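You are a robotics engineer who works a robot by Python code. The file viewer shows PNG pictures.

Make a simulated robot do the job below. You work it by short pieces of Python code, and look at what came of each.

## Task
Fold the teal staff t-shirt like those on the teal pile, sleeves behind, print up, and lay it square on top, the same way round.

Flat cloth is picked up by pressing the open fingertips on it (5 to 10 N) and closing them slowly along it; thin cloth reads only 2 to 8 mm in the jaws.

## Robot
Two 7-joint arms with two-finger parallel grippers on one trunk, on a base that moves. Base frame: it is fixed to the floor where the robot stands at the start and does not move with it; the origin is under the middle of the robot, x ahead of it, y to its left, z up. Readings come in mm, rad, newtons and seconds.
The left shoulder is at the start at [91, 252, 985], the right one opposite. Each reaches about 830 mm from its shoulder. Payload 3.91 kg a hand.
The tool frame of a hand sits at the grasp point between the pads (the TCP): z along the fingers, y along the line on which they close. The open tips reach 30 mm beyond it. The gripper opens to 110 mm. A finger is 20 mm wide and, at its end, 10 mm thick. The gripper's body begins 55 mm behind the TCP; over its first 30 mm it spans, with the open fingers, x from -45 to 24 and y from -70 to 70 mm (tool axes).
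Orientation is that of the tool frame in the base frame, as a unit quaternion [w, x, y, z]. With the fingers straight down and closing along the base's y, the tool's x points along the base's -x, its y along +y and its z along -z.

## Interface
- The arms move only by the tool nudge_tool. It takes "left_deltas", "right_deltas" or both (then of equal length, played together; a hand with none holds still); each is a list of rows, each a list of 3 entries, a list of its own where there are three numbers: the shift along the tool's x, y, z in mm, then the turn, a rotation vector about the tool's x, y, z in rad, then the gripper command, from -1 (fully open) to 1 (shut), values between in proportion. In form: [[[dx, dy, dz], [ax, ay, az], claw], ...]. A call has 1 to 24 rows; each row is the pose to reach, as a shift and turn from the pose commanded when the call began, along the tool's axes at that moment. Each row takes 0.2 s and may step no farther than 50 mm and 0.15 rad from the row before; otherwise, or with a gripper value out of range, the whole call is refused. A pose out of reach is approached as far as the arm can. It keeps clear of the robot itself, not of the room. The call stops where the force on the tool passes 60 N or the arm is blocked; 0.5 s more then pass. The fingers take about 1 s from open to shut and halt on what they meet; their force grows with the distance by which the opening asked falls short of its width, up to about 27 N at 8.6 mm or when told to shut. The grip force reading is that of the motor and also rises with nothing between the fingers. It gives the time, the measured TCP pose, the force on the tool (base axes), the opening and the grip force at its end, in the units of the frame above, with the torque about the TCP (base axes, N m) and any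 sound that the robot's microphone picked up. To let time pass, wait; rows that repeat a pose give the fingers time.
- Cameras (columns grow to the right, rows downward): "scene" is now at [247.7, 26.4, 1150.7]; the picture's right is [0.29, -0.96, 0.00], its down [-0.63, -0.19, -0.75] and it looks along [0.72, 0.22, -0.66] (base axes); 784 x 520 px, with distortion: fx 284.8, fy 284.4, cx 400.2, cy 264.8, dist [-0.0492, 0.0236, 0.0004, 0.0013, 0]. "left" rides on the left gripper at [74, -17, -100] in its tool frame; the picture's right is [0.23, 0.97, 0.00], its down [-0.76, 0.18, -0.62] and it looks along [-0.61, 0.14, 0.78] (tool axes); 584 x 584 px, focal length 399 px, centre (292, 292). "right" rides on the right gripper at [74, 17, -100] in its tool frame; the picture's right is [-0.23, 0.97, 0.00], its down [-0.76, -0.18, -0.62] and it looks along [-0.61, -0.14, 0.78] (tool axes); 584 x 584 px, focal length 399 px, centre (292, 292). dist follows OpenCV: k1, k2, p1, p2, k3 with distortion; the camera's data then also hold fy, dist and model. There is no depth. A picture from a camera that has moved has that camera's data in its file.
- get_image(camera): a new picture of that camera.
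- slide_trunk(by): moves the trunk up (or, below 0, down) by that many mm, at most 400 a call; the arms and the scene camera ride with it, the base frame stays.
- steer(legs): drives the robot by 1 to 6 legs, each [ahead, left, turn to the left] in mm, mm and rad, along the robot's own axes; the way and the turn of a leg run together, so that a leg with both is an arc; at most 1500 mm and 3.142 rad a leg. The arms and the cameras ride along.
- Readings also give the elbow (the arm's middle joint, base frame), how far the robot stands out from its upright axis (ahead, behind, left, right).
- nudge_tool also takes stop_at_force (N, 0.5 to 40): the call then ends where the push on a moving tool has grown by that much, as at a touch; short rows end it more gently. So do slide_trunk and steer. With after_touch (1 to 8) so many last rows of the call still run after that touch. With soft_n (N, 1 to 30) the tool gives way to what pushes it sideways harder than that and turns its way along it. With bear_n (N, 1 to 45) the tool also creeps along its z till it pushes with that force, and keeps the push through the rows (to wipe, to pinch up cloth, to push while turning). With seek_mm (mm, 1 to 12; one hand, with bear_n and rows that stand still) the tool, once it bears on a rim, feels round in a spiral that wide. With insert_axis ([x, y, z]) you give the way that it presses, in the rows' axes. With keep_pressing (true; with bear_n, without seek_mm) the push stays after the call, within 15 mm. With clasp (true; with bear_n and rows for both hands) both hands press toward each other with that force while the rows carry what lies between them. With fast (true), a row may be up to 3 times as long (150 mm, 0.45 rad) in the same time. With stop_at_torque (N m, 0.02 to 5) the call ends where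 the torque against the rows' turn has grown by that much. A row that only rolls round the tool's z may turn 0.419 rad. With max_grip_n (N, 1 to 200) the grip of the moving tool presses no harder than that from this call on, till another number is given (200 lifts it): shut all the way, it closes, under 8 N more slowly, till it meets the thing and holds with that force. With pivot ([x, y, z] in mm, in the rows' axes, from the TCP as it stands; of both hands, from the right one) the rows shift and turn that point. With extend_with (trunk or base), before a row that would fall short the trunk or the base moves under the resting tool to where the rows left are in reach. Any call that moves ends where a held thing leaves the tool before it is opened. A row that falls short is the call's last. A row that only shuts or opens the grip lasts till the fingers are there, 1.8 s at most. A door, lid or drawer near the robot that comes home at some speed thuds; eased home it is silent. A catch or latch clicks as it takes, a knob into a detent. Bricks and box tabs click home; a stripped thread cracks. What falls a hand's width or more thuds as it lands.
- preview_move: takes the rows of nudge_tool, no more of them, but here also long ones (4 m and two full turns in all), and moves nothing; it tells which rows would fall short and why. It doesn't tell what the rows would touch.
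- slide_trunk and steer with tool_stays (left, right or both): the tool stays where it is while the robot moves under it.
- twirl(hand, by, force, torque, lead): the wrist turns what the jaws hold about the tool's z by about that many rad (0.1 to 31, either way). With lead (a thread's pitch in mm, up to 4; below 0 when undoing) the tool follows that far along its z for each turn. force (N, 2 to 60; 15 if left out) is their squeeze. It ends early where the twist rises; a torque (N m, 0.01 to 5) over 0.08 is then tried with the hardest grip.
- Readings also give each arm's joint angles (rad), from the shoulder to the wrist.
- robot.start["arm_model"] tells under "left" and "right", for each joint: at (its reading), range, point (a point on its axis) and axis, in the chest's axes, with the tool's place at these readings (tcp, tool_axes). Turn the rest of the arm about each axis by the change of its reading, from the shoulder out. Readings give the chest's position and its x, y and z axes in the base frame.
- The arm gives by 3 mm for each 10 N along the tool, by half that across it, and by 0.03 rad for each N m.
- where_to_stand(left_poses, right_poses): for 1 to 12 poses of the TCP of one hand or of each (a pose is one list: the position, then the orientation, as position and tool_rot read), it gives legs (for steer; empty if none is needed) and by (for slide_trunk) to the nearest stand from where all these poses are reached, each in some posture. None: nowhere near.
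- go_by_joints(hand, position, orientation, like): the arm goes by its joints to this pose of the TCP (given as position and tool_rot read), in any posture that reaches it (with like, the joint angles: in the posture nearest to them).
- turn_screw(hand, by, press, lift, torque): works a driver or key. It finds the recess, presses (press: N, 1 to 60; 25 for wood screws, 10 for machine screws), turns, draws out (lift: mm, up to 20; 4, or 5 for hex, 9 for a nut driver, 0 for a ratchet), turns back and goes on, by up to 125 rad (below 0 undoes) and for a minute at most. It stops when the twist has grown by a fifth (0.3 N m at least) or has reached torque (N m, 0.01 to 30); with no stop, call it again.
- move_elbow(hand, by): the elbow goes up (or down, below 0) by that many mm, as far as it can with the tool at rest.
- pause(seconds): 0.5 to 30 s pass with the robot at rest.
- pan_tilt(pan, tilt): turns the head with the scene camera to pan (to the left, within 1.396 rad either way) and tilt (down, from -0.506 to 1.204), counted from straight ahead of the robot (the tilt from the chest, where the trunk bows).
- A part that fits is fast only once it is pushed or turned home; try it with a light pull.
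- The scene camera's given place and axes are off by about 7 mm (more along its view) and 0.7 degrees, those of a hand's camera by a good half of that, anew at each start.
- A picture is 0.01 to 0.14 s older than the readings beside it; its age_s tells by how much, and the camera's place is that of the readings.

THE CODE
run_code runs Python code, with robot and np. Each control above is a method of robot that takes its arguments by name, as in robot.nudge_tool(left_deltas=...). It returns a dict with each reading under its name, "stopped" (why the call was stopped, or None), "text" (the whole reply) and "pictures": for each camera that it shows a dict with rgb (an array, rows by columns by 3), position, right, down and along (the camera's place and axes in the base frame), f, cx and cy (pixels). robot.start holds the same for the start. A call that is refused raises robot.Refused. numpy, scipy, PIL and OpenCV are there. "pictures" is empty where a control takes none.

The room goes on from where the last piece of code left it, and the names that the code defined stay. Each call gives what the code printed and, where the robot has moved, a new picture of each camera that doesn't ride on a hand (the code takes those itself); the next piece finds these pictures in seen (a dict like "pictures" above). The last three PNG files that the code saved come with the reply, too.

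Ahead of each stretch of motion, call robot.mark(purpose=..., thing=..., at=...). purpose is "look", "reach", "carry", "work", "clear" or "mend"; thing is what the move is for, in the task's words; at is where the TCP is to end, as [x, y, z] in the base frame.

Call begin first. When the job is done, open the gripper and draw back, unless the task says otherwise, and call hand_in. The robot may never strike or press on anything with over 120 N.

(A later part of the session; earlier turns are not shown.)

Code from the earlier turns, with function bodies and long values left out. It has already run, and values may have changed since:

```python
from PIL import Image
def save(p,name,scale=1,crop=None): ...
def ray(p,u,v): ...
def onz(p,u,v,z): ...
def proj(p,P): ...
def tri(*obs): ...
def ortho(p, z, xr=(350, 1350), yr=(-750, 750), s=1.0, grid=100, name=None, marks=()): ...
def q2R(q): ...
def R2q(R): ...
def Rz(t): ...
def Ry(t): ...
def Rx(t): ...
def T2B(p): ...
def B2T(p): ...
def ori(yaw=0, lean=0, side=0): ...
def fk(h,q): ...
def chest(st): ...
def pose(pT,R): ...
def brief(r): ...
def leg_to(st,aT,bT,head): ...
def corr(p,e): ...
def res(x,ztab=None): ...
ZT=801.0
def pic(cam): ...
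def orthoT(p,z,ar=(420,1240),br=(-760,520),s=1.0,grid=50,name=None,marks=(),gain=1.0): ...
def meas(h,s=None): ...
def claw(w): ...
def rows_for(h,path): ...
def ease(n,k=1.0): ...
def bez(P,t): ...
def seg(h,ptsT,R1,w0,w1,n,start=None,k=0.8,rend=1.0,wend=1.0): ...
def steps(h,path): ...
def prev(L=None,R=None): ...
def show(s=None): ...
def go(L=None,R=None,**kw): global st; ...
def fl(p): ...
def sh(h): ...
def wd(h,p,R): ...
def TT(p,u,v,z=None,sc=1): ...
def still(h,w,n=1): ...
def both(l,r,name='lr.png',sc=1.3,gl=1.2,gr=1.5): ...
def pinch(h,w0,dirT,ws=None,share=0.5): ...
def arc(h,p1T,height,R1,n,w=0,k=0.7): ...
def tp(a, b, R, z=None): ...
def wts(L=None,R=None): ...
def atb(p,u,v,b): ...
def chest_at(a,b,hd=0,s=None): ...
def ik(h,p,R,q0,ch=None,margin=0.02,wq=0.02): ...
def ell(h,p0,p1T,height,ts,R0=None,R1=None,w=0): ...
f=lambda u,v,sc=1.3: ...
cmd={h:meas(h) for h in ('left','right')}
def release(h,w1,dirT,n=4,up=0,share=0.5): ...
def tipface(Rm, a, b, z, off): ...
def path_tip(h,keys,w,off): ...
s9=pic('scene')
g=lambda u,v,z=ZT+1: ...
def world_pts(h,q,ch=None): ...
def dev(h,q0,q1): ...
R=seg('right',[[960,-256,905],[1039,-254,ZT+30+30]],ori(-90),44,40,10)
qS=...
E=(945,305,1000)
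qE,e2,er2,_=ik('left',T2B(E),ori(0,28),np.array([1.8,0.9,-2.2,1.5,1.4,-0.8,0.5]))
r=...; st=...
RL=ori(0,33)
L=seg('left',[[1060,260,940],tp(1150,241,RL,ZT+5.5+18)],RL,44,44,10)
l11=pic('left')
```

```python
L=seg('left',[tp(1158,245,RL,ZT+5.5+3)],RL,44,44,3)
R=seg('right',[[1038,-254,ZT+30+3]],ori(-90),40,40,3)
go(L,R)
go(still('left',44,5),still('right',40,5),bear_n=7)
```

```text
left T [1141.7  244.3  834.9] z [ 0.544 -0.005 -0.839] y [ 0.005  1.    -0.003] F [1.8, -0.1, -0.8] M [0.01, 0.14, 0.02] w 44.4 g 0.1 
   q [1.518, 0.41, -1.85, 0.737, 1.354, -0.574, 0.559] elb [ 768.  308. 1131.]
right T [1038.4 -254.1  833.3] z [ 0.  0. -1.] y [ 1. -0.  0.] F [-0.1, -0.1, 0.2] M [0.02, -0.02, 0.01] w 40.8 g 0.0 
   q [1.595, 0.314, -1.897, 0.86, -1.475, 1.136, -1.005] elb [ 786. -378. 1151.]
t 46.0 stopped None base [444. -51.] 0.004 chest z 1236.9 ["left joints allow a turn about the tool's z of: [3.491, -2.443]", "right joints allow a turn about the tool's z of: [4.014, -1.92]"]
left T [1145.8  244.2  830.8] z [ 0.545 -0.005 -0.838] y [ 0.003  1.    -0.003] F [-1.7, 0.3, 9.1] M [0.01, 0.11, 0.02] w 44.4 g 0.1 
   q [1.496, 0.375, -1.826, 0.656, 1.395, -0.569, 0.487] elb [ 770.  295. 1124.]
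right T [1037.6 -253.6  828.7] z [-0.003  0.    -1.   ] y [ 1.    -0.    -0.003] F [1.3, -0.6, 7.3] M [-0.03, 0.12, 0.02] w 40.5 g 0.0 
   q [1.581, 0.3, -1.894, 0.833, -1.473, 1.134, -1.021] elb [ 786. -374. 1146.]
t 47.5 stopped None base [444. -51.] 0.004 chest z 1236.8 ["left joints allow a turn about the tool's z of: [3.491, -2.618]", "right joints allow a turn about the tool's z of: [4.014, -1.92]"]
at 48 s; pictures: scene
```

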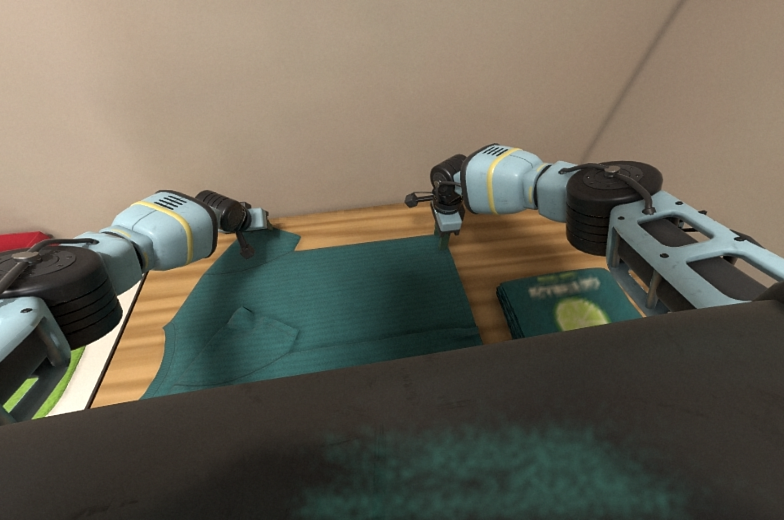

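```python
ws=[36,30,24,18,12,6,0,0,0,0]
go(pinch('left',44,[0,0,0],ws=[39,33,27,20,13,6,0,0,0,0]),pinch('right',40,[-1,0,0],ws=[35,30,24,18,12,6,0,0,0,0]),bear_n=7)
both(pic('left'),pic('right'),gl=1.6,gr=1.3)
PL0=cmd['left'][0].copy(); PR0=cmd['right'][0].copy()
RL1=ori(0,12)
ts=ease(21,0.7)
L=ell('left',PL0,tp(752,245,RL1,ZT+22),150,ts,R1=RL1); R=ell('right',PR0,[897,-254,ZT+42],42,ts,R1=ori(-90))
print([round(wd('left',p,R_)) for p,R_,w in L])
r=prev(L,R)
```

```text
left T [1147.1  243.6  830.9] z [ 0.545 -0.007 -0.838] y [ 0.006  1.    -0.005] F [-1.1, -0.7, 9.2] M [0.01, 0.11, 0.02] w 3.6 g 26.3 
   q [1.492, 0.368, -1.815, 0.641, 1.405, -0.569, 0.466] elb [ 770.  293. 1122.]
right T [1020.5 -252.9  828.9] z [ 0.009  0.005 -1.   ] y [1.    0.004 0.009] F [1.7, 0.2, 6.2] M [-0.01, 0.02, 0.01] w 4.2 g 27.0 
   q [1.602, 0.368, -1.916, 0.993, -1.513, 1.1, -0.923] elb [ 782. -396. 1154.]
t 49.7 stopped None base [444. -51.] 0.004 chest z 1236.8 ["left joints allow a turn about the tool's z of: [3.491, -2.618]", "right joints allow a turn about the tool's z of: [3.84, -1.92]"]
[623, 618, 611, 599, 584, 563, 536, 505, 470, 433, 395, 360, 330, 307, 292, 286, 286, 291, 298, 305, 311]
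L (np.float64(42.0), 0.024)
R (np.float64(13.0), 0.001)
every row is in reach
at 50 s; pictures: scene, lr.png
```

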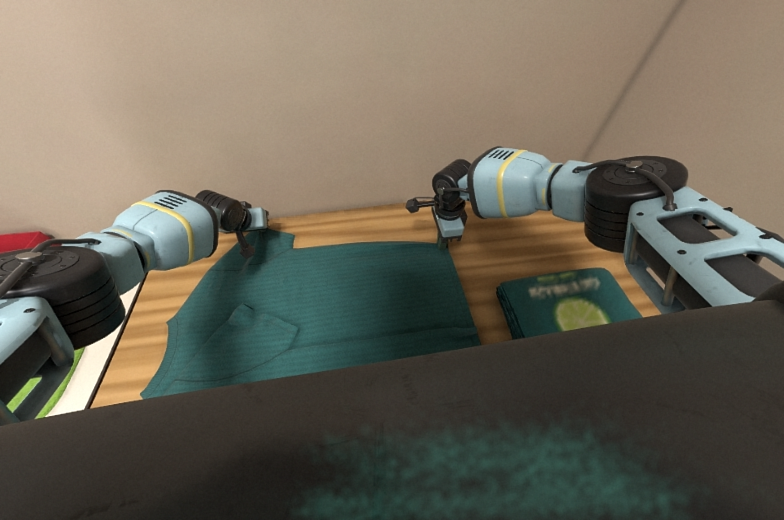

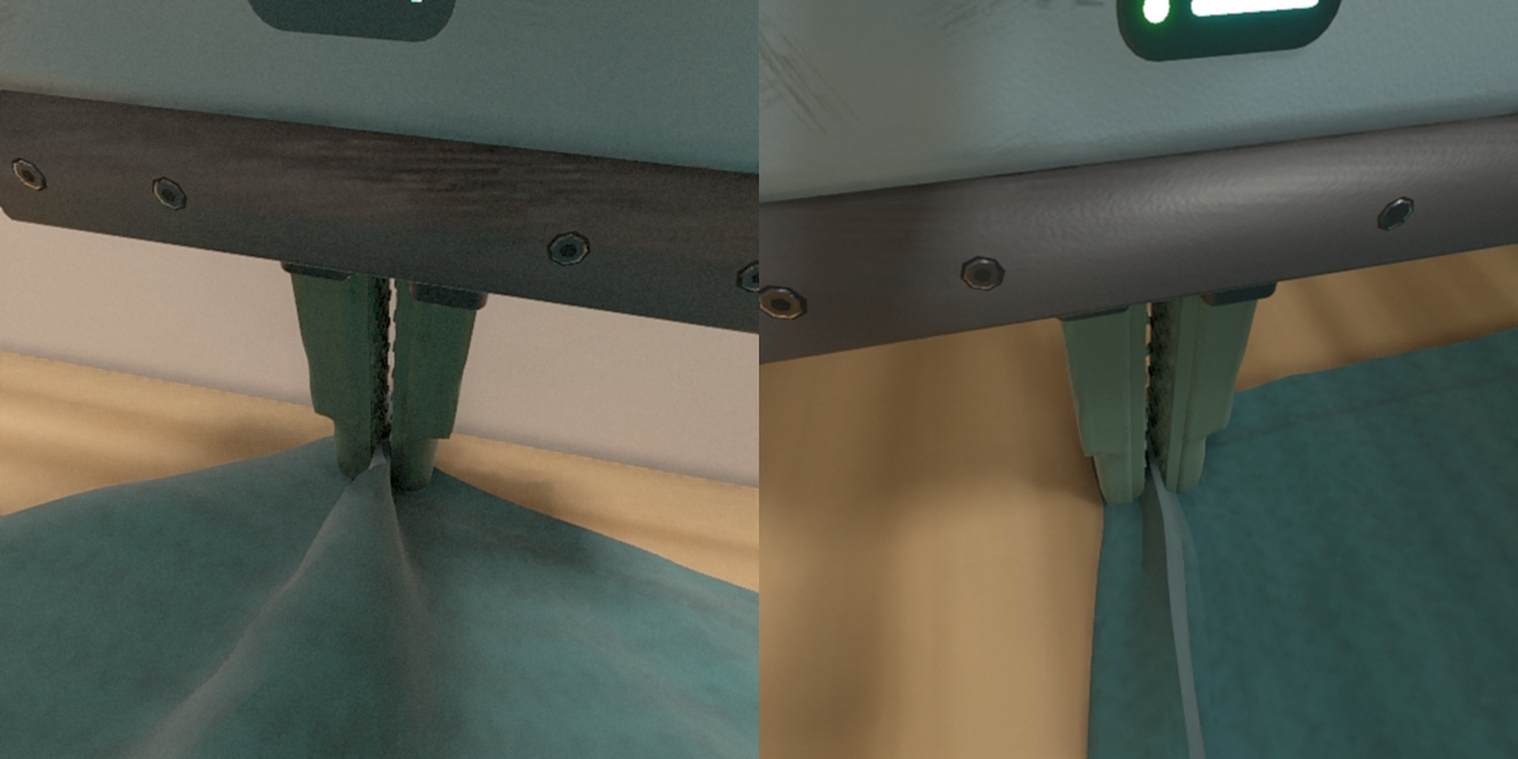

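```python
s12=pic('scene')
a=orthoT(s9,ZT+2,br=(-320,520),ar=(720,1220),s=1.5,gain=1.3); b=orthoT(s12,ZT+2,br=(-320,520),ar=(720,1220),s=1.5,gain=1.3)
Image.fromarray(np.vstack([a,b])).save('o.png')
```

```text
at 50 s; pictures: o.png
```

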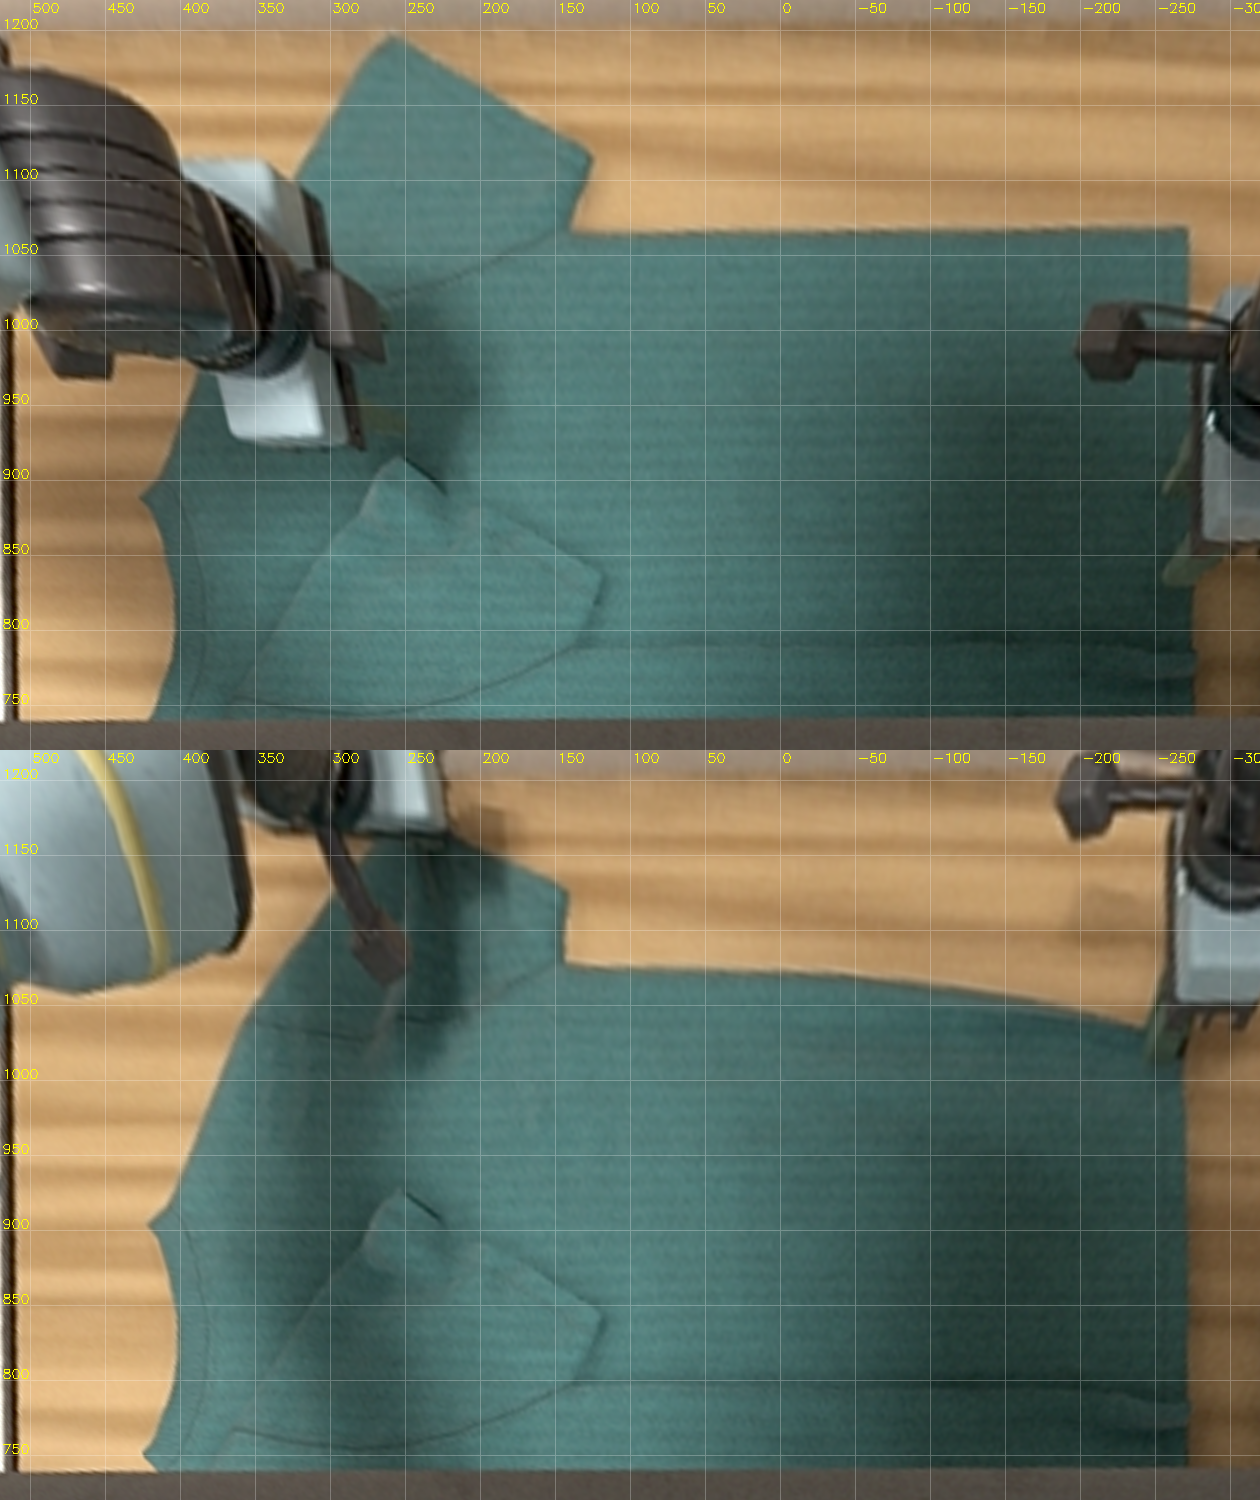

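```python
L=ell('left',PL0,tp(796,244,RL1,ZT+24),135,ts,R1=RL1); R=ell('right',PR0,[898,-254,ZT+42],42,ts,R1=ori(-90))
r=prev(L,R)
if 'short' not in r['text']:
    robot.mark(purpose='work',thing='fold the far side and sleeve of the teal t-shirt',at=[float(v) for v in L[-1][0]])
    go(L,R)
    l13=pic('left'); r13=pic('right'); both(l13,r13,gl=1.3,gr=1.3); s13=pic('scene')
    orthoT(s13,ZT+4,br=(-320,520),ar=(720,1120),s=1.8,gain=1.3,name='o.png');
```

```text
L (np.float64(37.4), 0.024)
R (np.float64(12.9), 0.001)
every row is in reach
left T [789.  243.8 849.7] z [ 0.209  0.003 -0.978] y [-0.004  1.     0.002] F [0.7, 0.0, -0.4] M [-0.07, 0.05, -0.01] w 3.6 g 25.9 
   q [1.649, 1.105, -2.087, 2.199, 0.843, -1.044, 1.347] elb [ 636.  486. 1188.]
right T [ 897.4 -254.8  840. ] z [-0.009 -0.002 -1.   ] y [ 1.    -0.003 -0.009] F [-0.1, 0.1, 0.4] M [0.03, 0.01, 0.01] w 4.2 g 26.5 
   q [1.696, 0.632, -2.025, 1.663, -1.728, 1.065, -0.471] elb [ 752. -477. 1184.]
t 54.2 stopped None base [444. -51.] 0.004 chest z 1236.9 ["left joints allow a turn about the tool's z of: [4.538, -1.745]", "right joints allow a turn about the tool's z of: [3.491, -2.443]"]
at 54 s; pictures: scene, lr.png, o.png
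```

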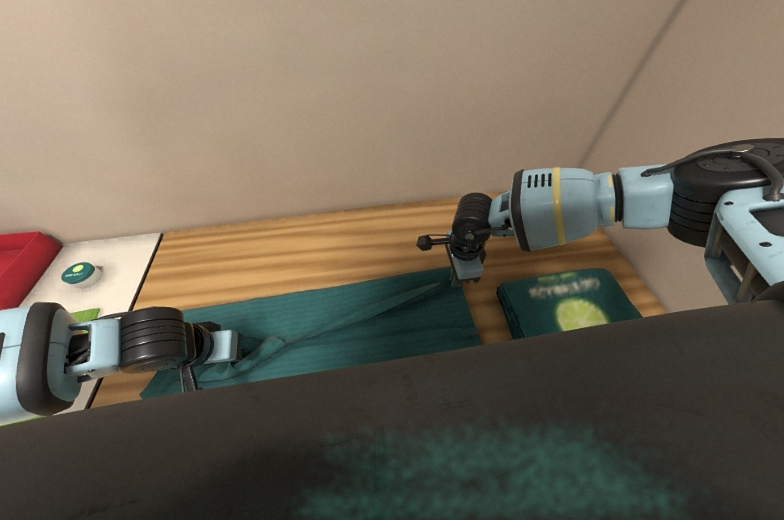

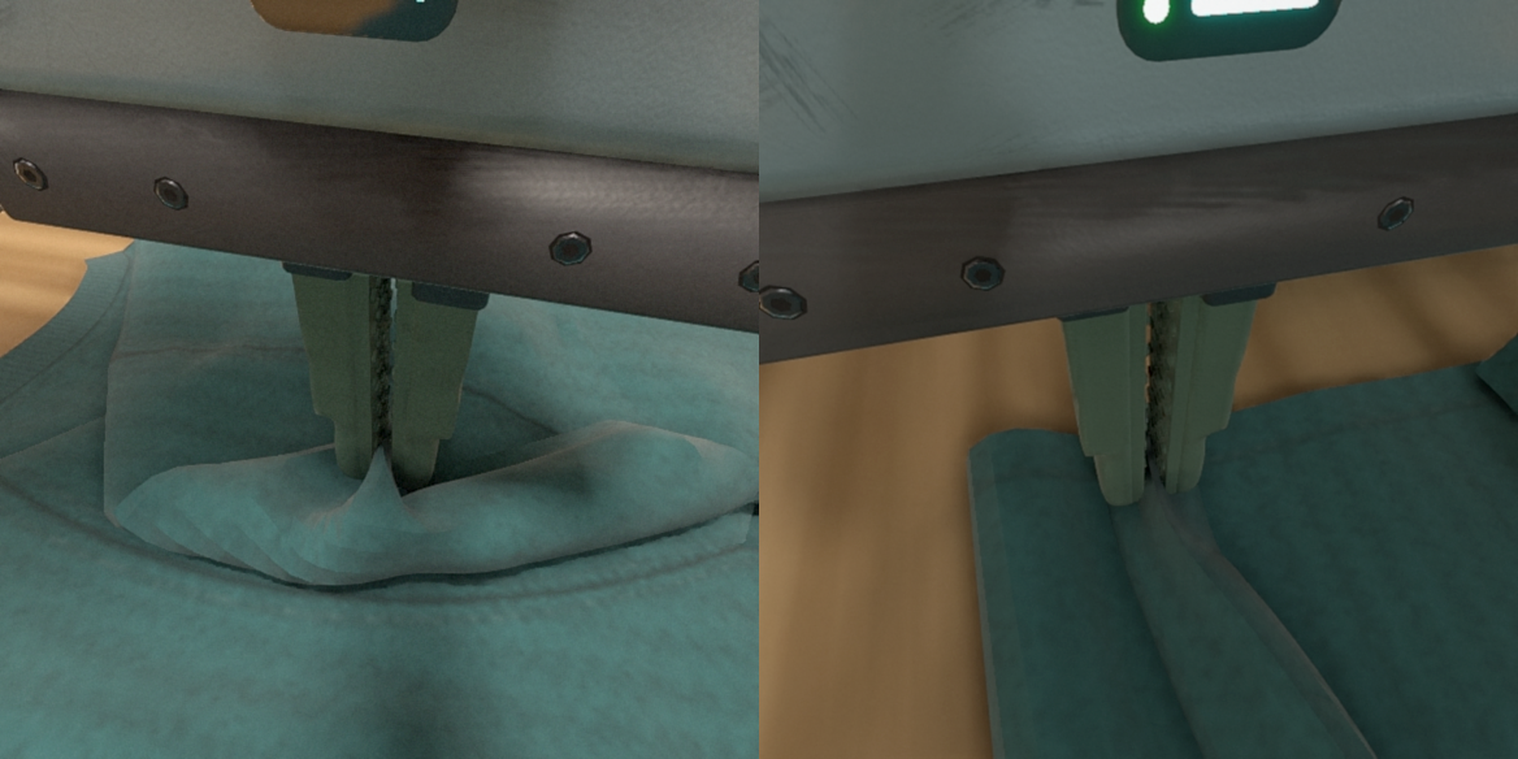

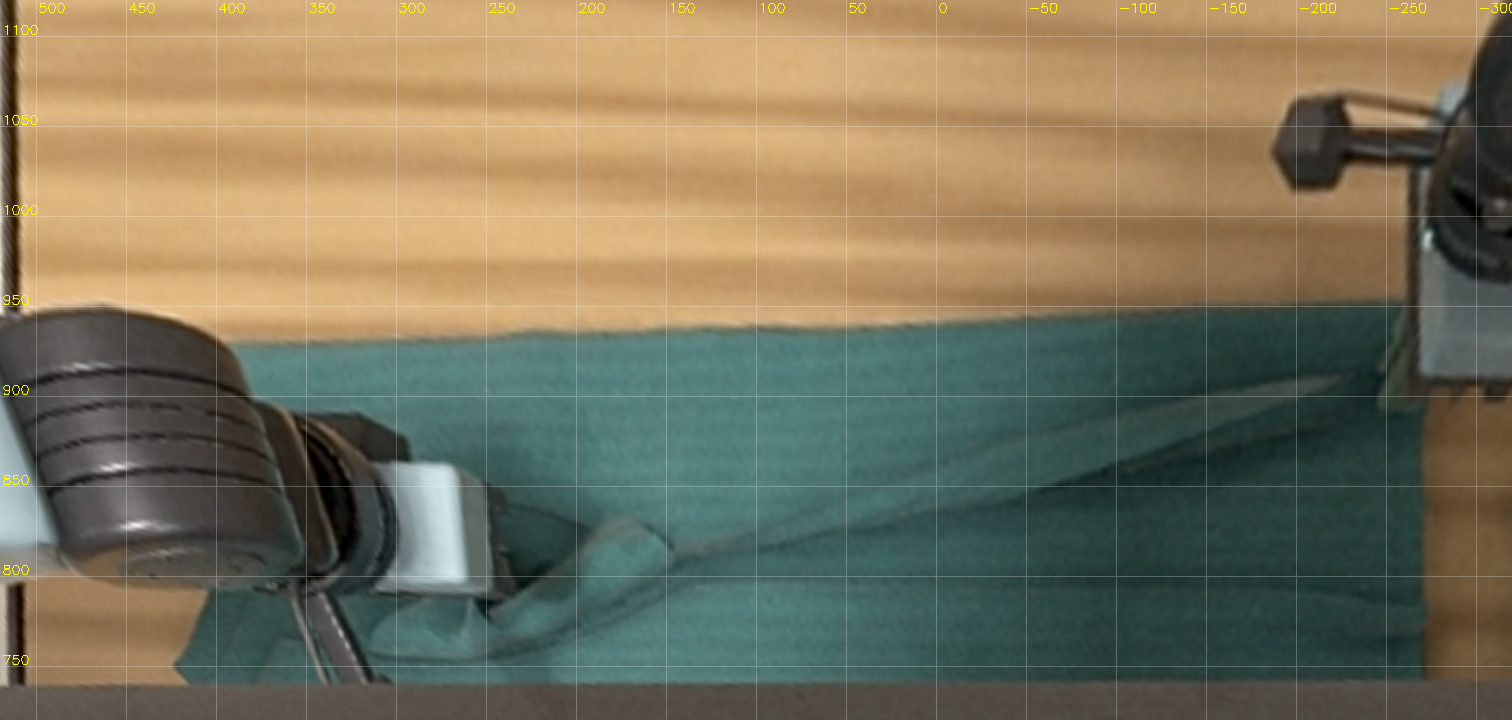

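```python
from scipy.interpolate import CubicSpline, PchipInterpolator
def spline(keys,n,k=0.7):
    keys=np.array(keys,float); s=np.linspace(0,1,len(keys))
    return PchipInterpolator(s,keys)(ease(n,k))
kl=[(795,244,ZT+20,12),(860,244,ZT+100,18),(970,244,ZT+140,25),(1055,244,ZT+125,30),(985,244,ZT+128,33),(915,244,ZT+88,36),(884,244,ZT+24,37)]
kr=[(897,-254,ZT+41),(915,-254,ZT+60),(950,-254,ZT+70),(975,-254,ZT+66),(950,-254,ZT+70),(918,-254,ZT+60),(904,-254,ZT+42)]
L=[(T2B(tp(a,b,ori(0,l),z)),ori(0,l),0) for a,b,z,l in spline(kl,24,0.5)]
R=[(T2B(p),ori(-90),0) for p in spline(kr,24,0.5)]
r=prev(L,R)
if 'short' not in r['text']:
    robot.mark(purpose='mend',thing='far side fold of the teal t-shirt',at=[float(v) for v in L[-1][0]])
    go(L,R)
    l13=pic('left'); r13=pic('right'); both(l13,r13,gl=1.3,gr=1.3); s13=pic('scene')
    orthoT(s13,ZT+4,br=(-320,520),ar=(720,1120),s=1.8,gain=1.3,name='o.png');
```

```text
L (np.float64(35.3), 0.037)
R (np.float64(11.6), 0.009)
every row is in reach
left T [866.2 244.  849. ] z [ 0.603 -0.001 -0.798] y [0.003 1.    0.   ] F [1.8, -0.3, -0.2] M [0.05, 0.13, 0.04] w 3.6 g 26.1 
   q [1.496, 1.075, -2.007, 2.11, 0.257, -0.962, 1.623] elb [ 636.  480. 1163.]
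right T [ 904.6 -254.   843.3] z [ 0.001 -0.002 -1.   ] y [ 1.    -0.001  0.001] F [0.2, 0.2, 0.4] M [0.01, 0.03, 0.01] w 4.2 g 27.1 
   q [1.7, 0.625, -2.021, 1.644, -1.723, 1.066, -0.482] elb [ 754. -476. 1186.]
t 59.7 stopped None base [444. -51.] 0.004 chest z 1237.2 ["left joints allow a turn about the tool's z of: [4.887, -3.142]", "right joints allow a turn about the tool's z of: [3.491, -2.443]"]
at 60 s; pictures: scene, lr.png, o.png
```

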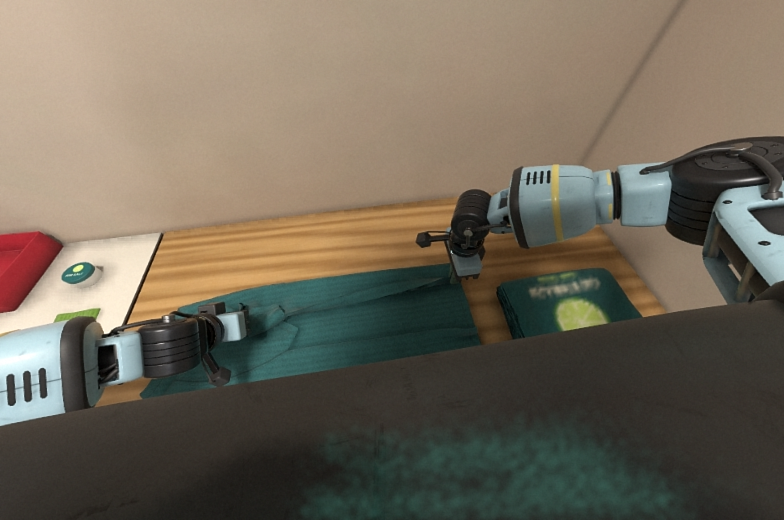

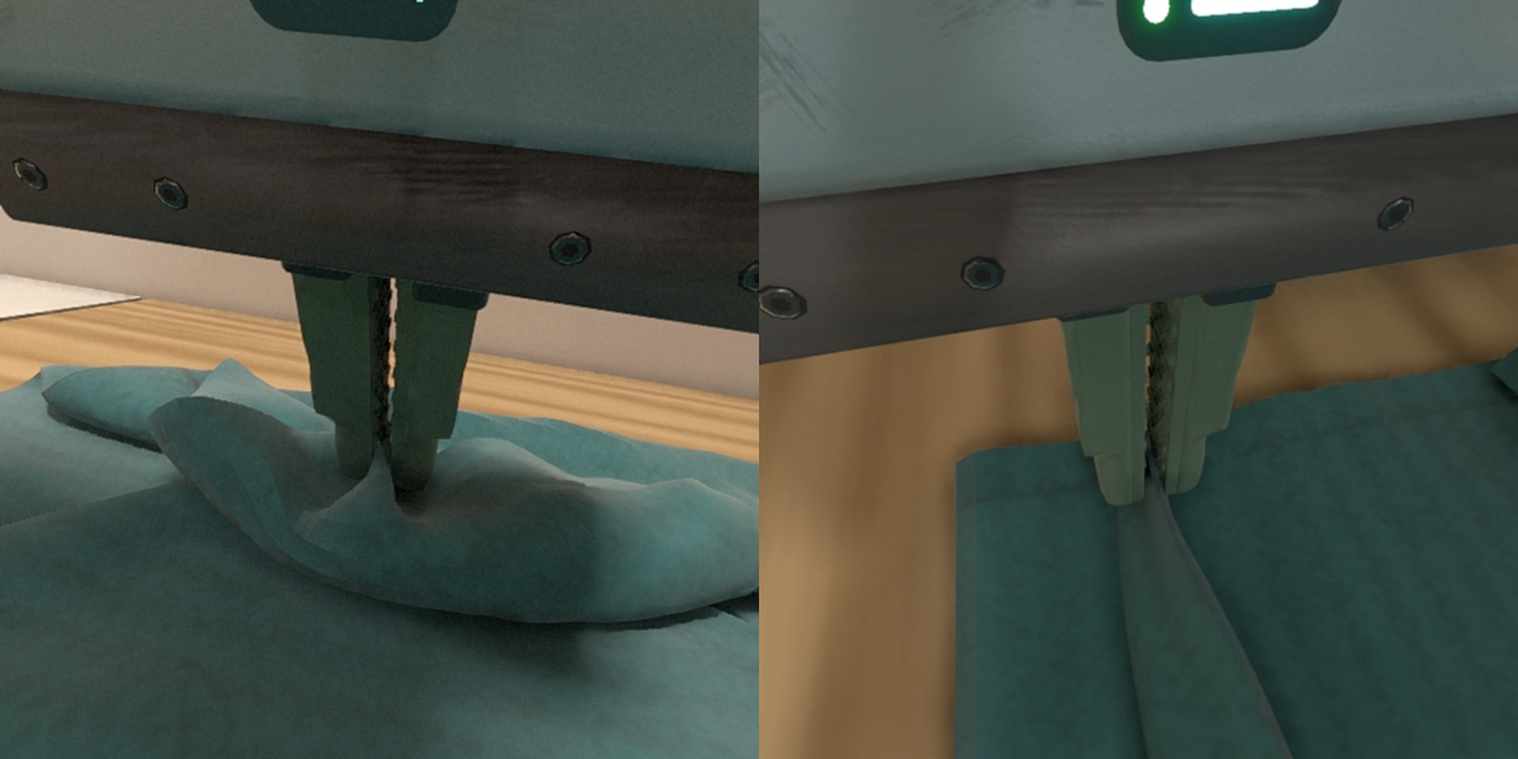

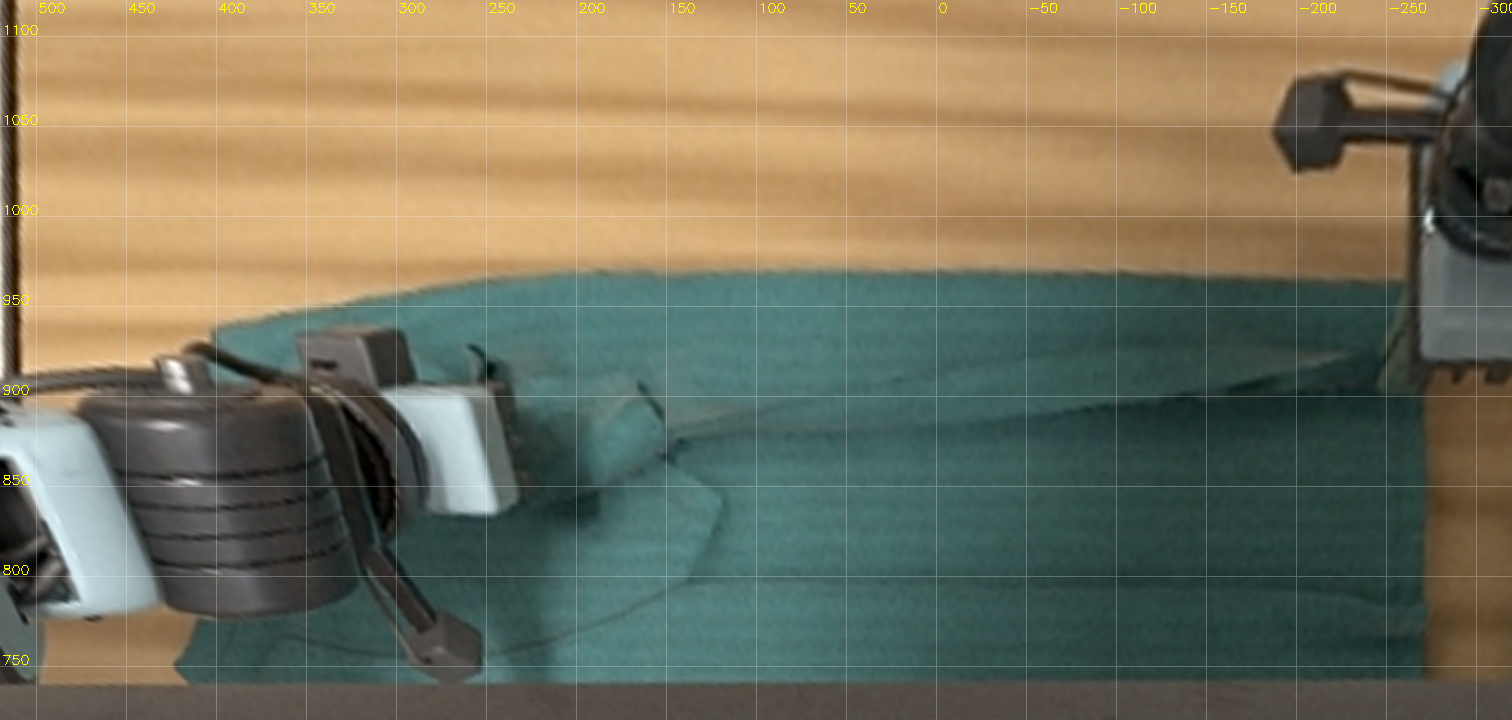

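```python
RL=ori(0,34)
ts=ease(16,0.7)
L=ell('left',cmd['left'][0].copy(),tp(1158,243,RL,ZT+22),112,ts,R1=RL)
R=ell('right',cmd['right'][0].copy(),[1016,-254,ZT+44],34,ts,R1=ori(-90))
r=prev(L,R)
if 'short' not in r['text']:
    robot.mark(purpose='mend',thing='far side fold of the teal t-shirt',at=[float(v) for v in L[-1][0]])
    go(L,R)
    l13=pic('left'); r13=pic('right'); both(l13,r13,gl=1.5,gr=1.3); s13=pic('scene')
    orthoT(s13,ZT+2,br=(-320,520),ar=(720,1220),s=1.8,gain=1.3,name='o.png');
```

```text
L (np.float64(37.4), 0.005)
R (np.float64(15.2), 0.0)
every row is in reach
left T [1141.1  242.3  847.5] z [ 0.561  0.001 -0.828] y [-0.002  1.    -0.   ] F [1.4, -0.7, -0.7] M [0.03, 0.15, 0.03] w 3.6 g 25.5 
   q [1.546, 0.447, -1.855, 0.826, 1.26, -0.585, 0.668] elb [ 768.  319. 1139.]
right T [1016.1 -254.2  845.1] z [ 0.001 -0.002 -1.   ] y [ 1.    -0.001  0.001] F [-0.2, 0.1, 0.2] M [0.03, -0.01, 0.01] w 4.2 g 26.7 
   q [1.637, 0.405, -1.908, 1.07, -1.527, 1.133, -0.88] elb [ 782. -407. 1164.]
t 63.6 stopped None base [444. -51.] 0.004 chest z 1236.4 ["left joints allow a turn about the tool's z of: [3.665, -2.443]", "right joints allow a turn about the tool's z of: [3.84, -2.094]"]
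at 64 s; pictures: scene, lr.png, o.png
```

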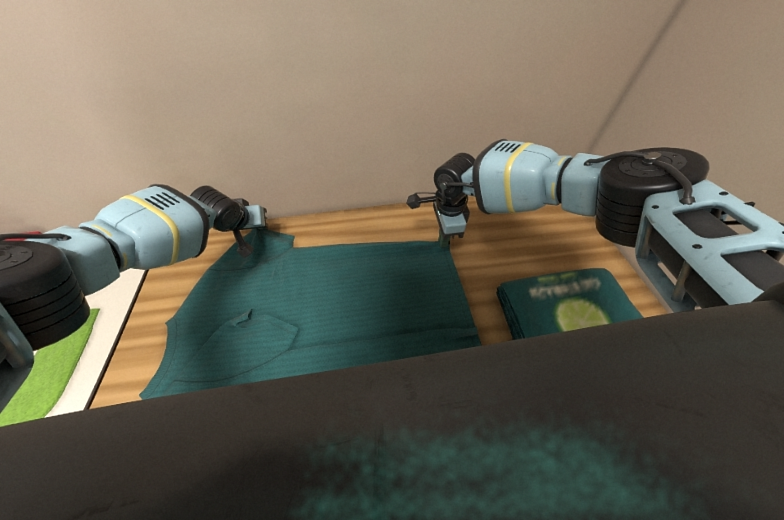

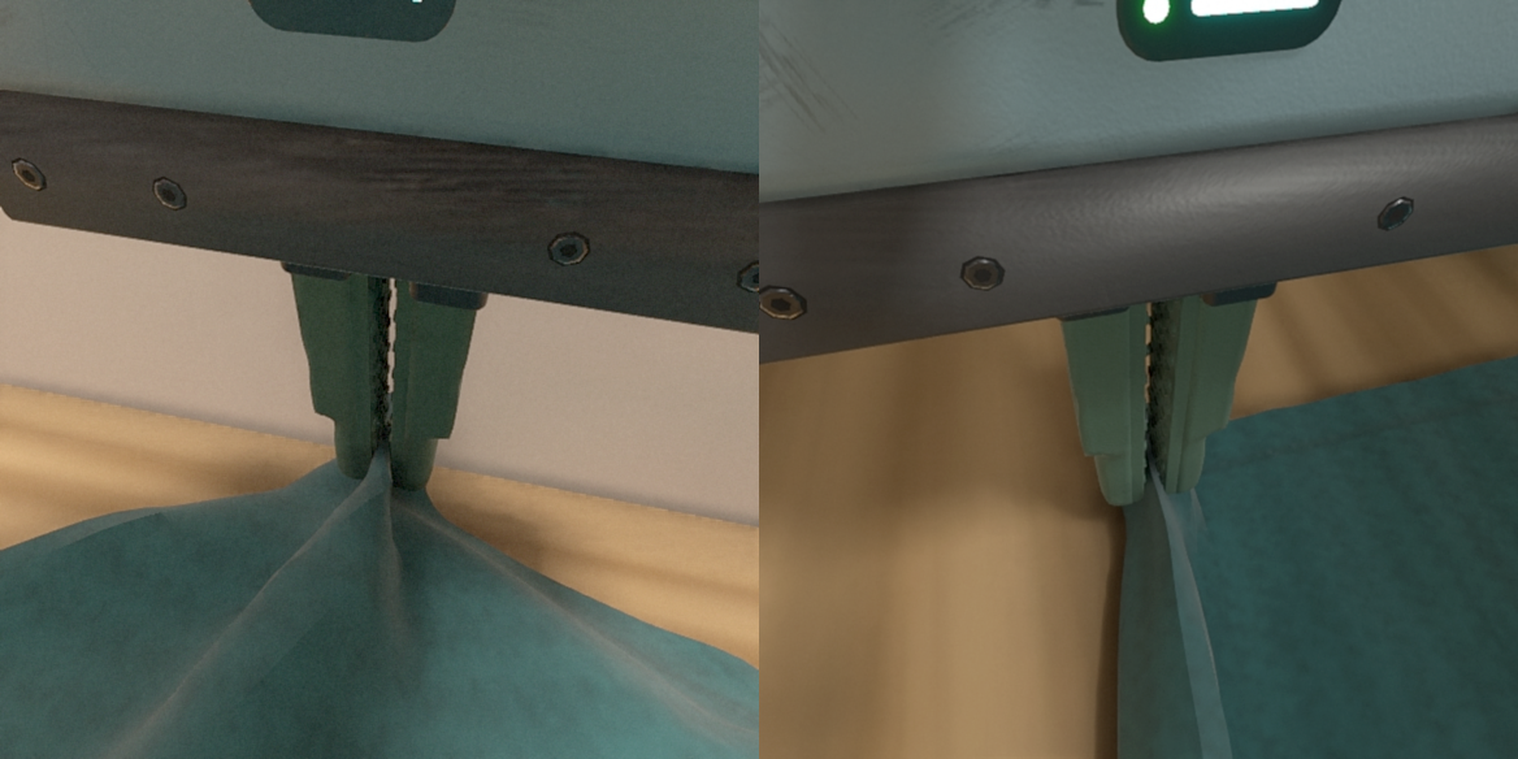

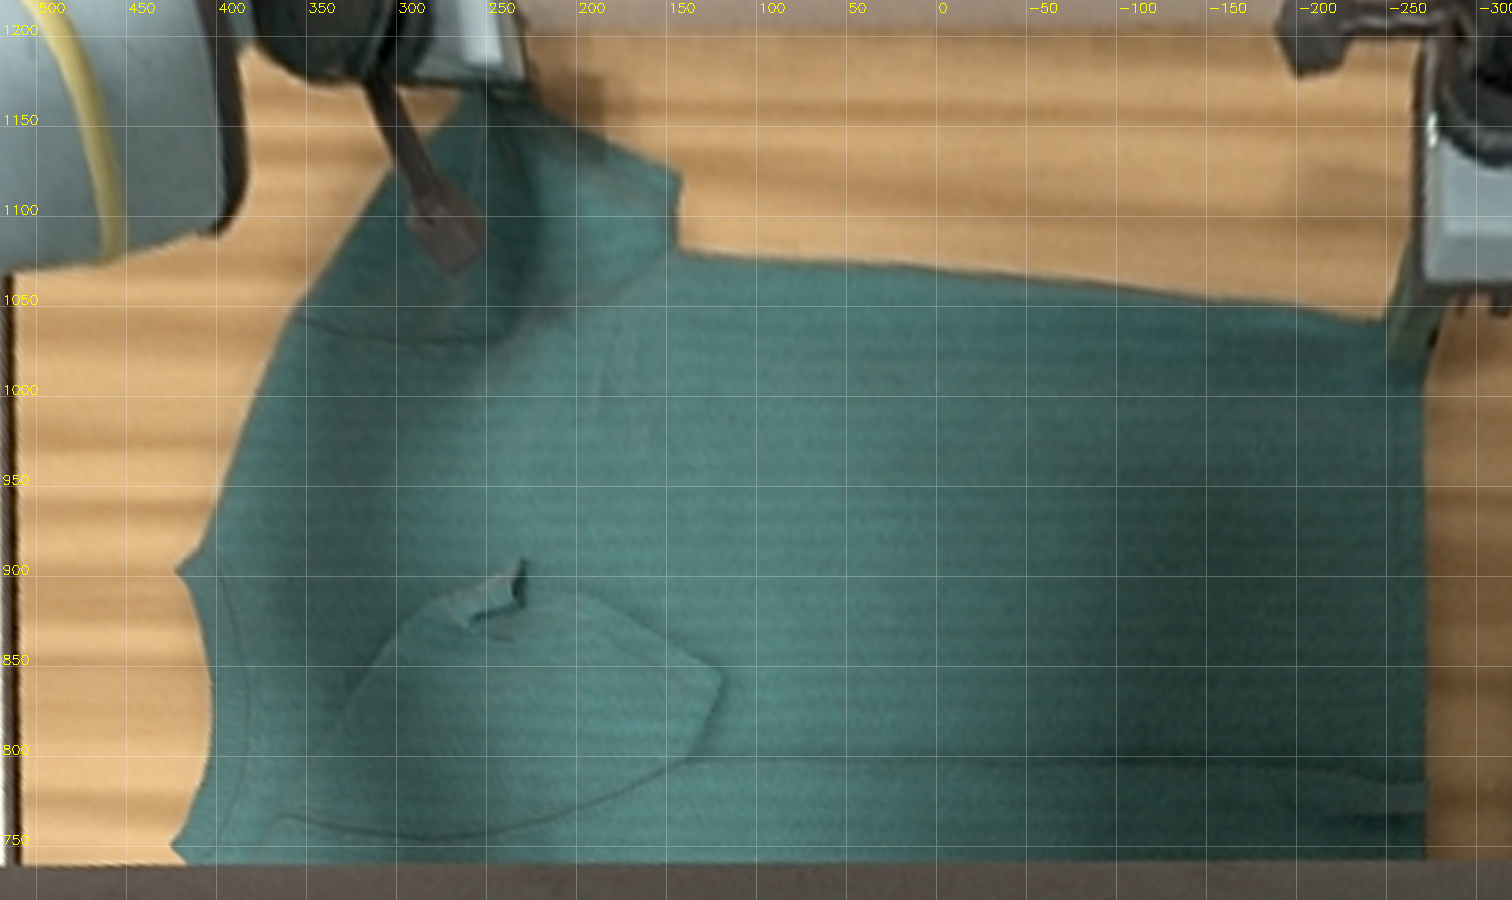

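```python
RL=ori(0,37)
ts=ease(17,0.7)
L=ell('left',cmd['left'][0].copy(),tp(878,244,RL,ZT+26),95,ts,R1=RL)
R=ell('right',cmd['right'][0].copy(),[903,-254,ZT+42],30,ts,R1=ori(-90))
r=prev(L,R)
if 'short' not in r['text']:
    robot.mark(purpose='work',thing='fold the far side and sleeve of the teal t-shirt',at=[float(v) for v in L[-1][0]])
    go(L,R)
    l13=pic('left'); r13=pic('right'); both(l13,r13,gl=1.5,gr=1.3); s13=pic('scene')
    orthoT(s13,ZT+4,br=(-320,520),ar=(720,1120),s=1.8,gain=1.3,name='o.png');
```

```text
L (np.float64(36.2), 0.004)
R (np.float64(14.6), 0.0)
every row is in reach
left T [860.6 243.8 851. ] z [ 0.595 -0.001 -0.803] y [0.003 1.    0.001] F [1.7, -0.4, -0.1] M [0.06, 0.16, 0.05] w 3.6 g 25.9 
   q [1.517, 1.086, -2.023, 2.136, 0.262, -0.977, 1.628] elb [ 636.  482. 1165.]
right T [ 903.4 -253.9  843.1] z [-0.    -0.003 -1.   ] y [ 1.    -0.004 -0.   ] F [-0.2, 0.1, 0.6] M [0.02, 0.01, 0.01] w 4.2 g 26.8 
   q [1.709, 0.628, -2.023, 1.655, -1.724, 1.068, -0.475] elb [ 755. -477. 1186.]
t 67.6 stopped None base [444. -51.] 0.004 chest z 1235.9 ["left joints allow a turn about the tool's z of: [4.887, -3.142]", "right joints allow a turn about the tool's z of: [3.491, -2.443]"]
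at 68 s; pictures: scene, lr.png, o.png
```

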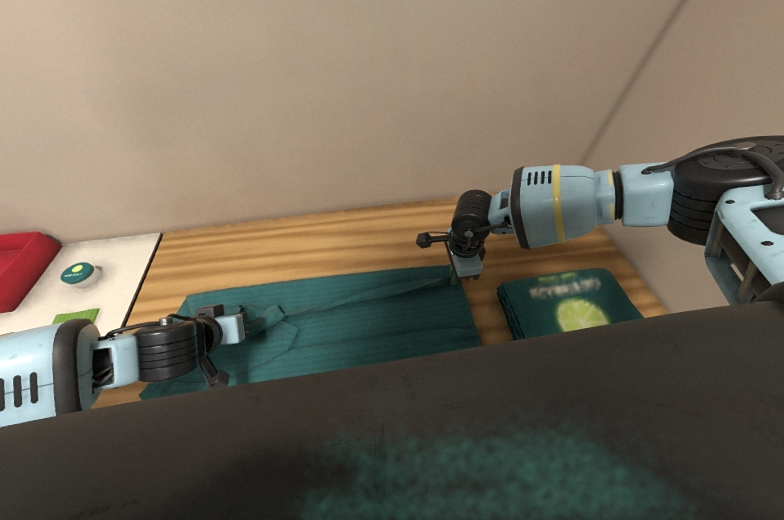

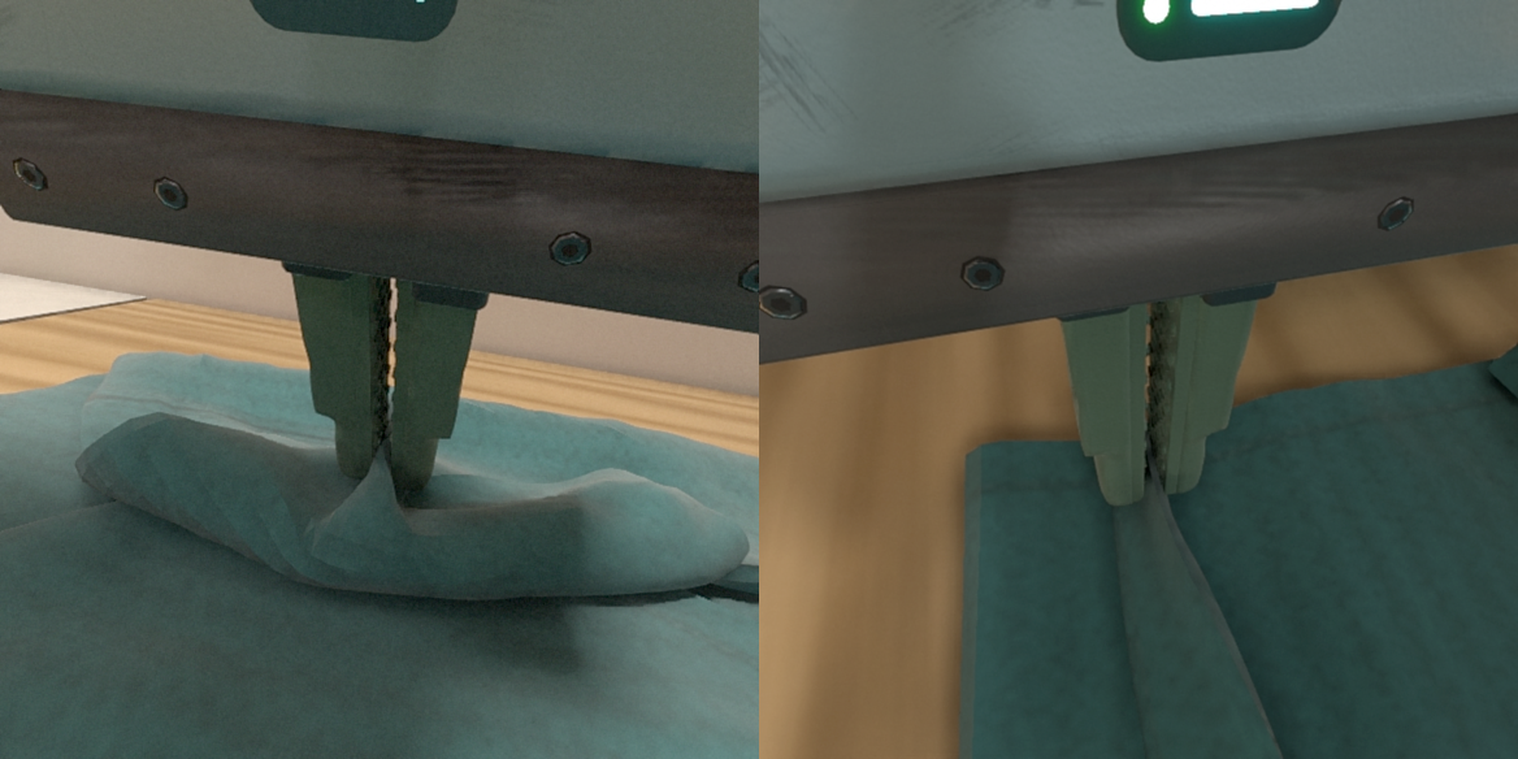

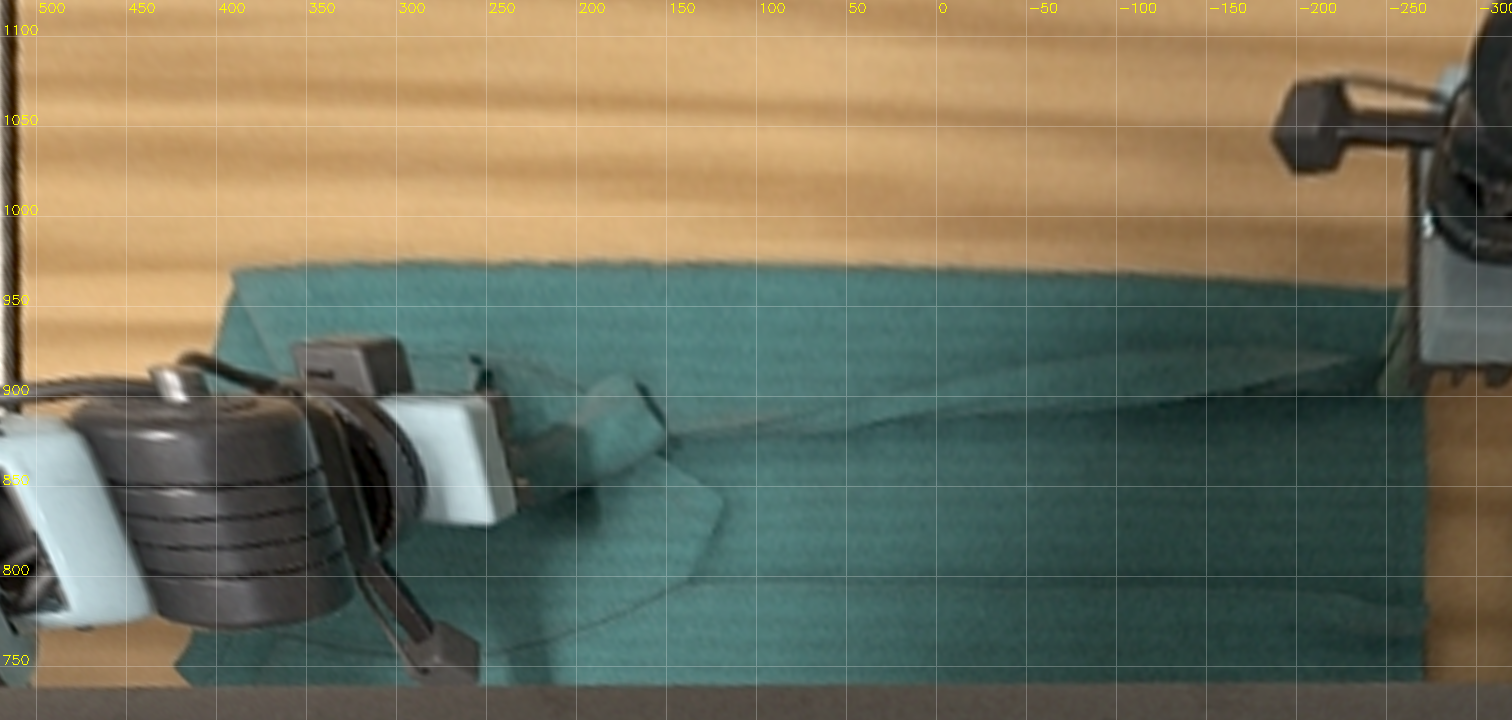

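```python
show()
robot.mark(purpose='clear',thing='far side of the teal t-shirt',at=fl(tp(870,244,RL,ZT+24)))
L=[(T2B(tp(a,244,RL,z)),RL,w) for a,z,w in ((874,ZT+25,0),(870,ZT+24,0),(870,ZT+24,0),(870,ZT+24,12),(870,ZT+24,24),(870,ZT+24,36),(870,ZT+24,36))]
R=still('right',0,2)+release('right',44,[-1,0,0],up=0,share=0.35)
go(L,R)
l14=pic('left'); r14=pic('right'); both(l14,r14,gl=1.5,gr=1.3); s14=pic('scene')
orthoT(s14,ZT+8,br=(-320,520),ar=(720,1120),s=1.8,gain=1.3,name='o.png');
```

```text
left T [860.6 243.8 851. ] z [ 0.595 -0.001 -0.803] y [0.003 1.    0.001] F [1.7, -0.4, -0.1] M [0.06, 0.16, 0.05] w 3.6 g 25.9 
   q [1.517, 1.086, -2.023, 2.136, 0.262, -0.977, 1.628] elb [ 636.  482. 1165.]
right T [ 903.4 -253.9  843.1] z [-0.    -0.003 -1.   ] y [ 1.    -0.004 -0.   ] F [-0.2, 0.1, 0.6] M [0.02, 0.01, 0.01] w 4.2 g 26.8 
   q [1.709, 0.628, -2.023, 1.655, -1.724, 1.068, -0.475] elb [ 755. -477. 1186.]
t 67.6 stopped None base [444. -51.] 0.004 chest z 1235.9 ["left joints allow a turn about the tool's z of: [4.887, -3.142]", "right joints allow a turn about the tool's z of: [3.491, -2.443]"]
left T [851.9 243.5 849. ] z [ 0.603 -0.001 -0.798] y [ 0.001  1.    -0.   ] F [1.7, -0.3, -0.7] M [0.03, 0.12, 0.04] w 36.0 g 0.1 
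   q [1.494, 1.098, -2.023, 2.157, 0.225, -0.988, 1.646] elb [ 631.  485. 1162.]
right T [ 889.2 -254.3  843.4] z [-0.    -0.003 -1.   ] y [ 1.    -0.001 -0.   ] F [0.1, -0.1, 0.0] M [0.03, 0.02, 0.01] w 44.4 g 0.0 
   q [1.71, 0.649, -2.03, 1.714, -1.754, 1.068, -0.433] elb [ 751. -483. 1187.]
t 69.1 stopped None base [444. -51.] 0.004 chest z 1235.9 ["left joints allow a turn about the tool's z of: [4.887, -3.142]", "right joints allow a turn about the tool's z of: [3.491, -2.443]"]
at 69 s; pictures: scene, lr.png, o.png
```

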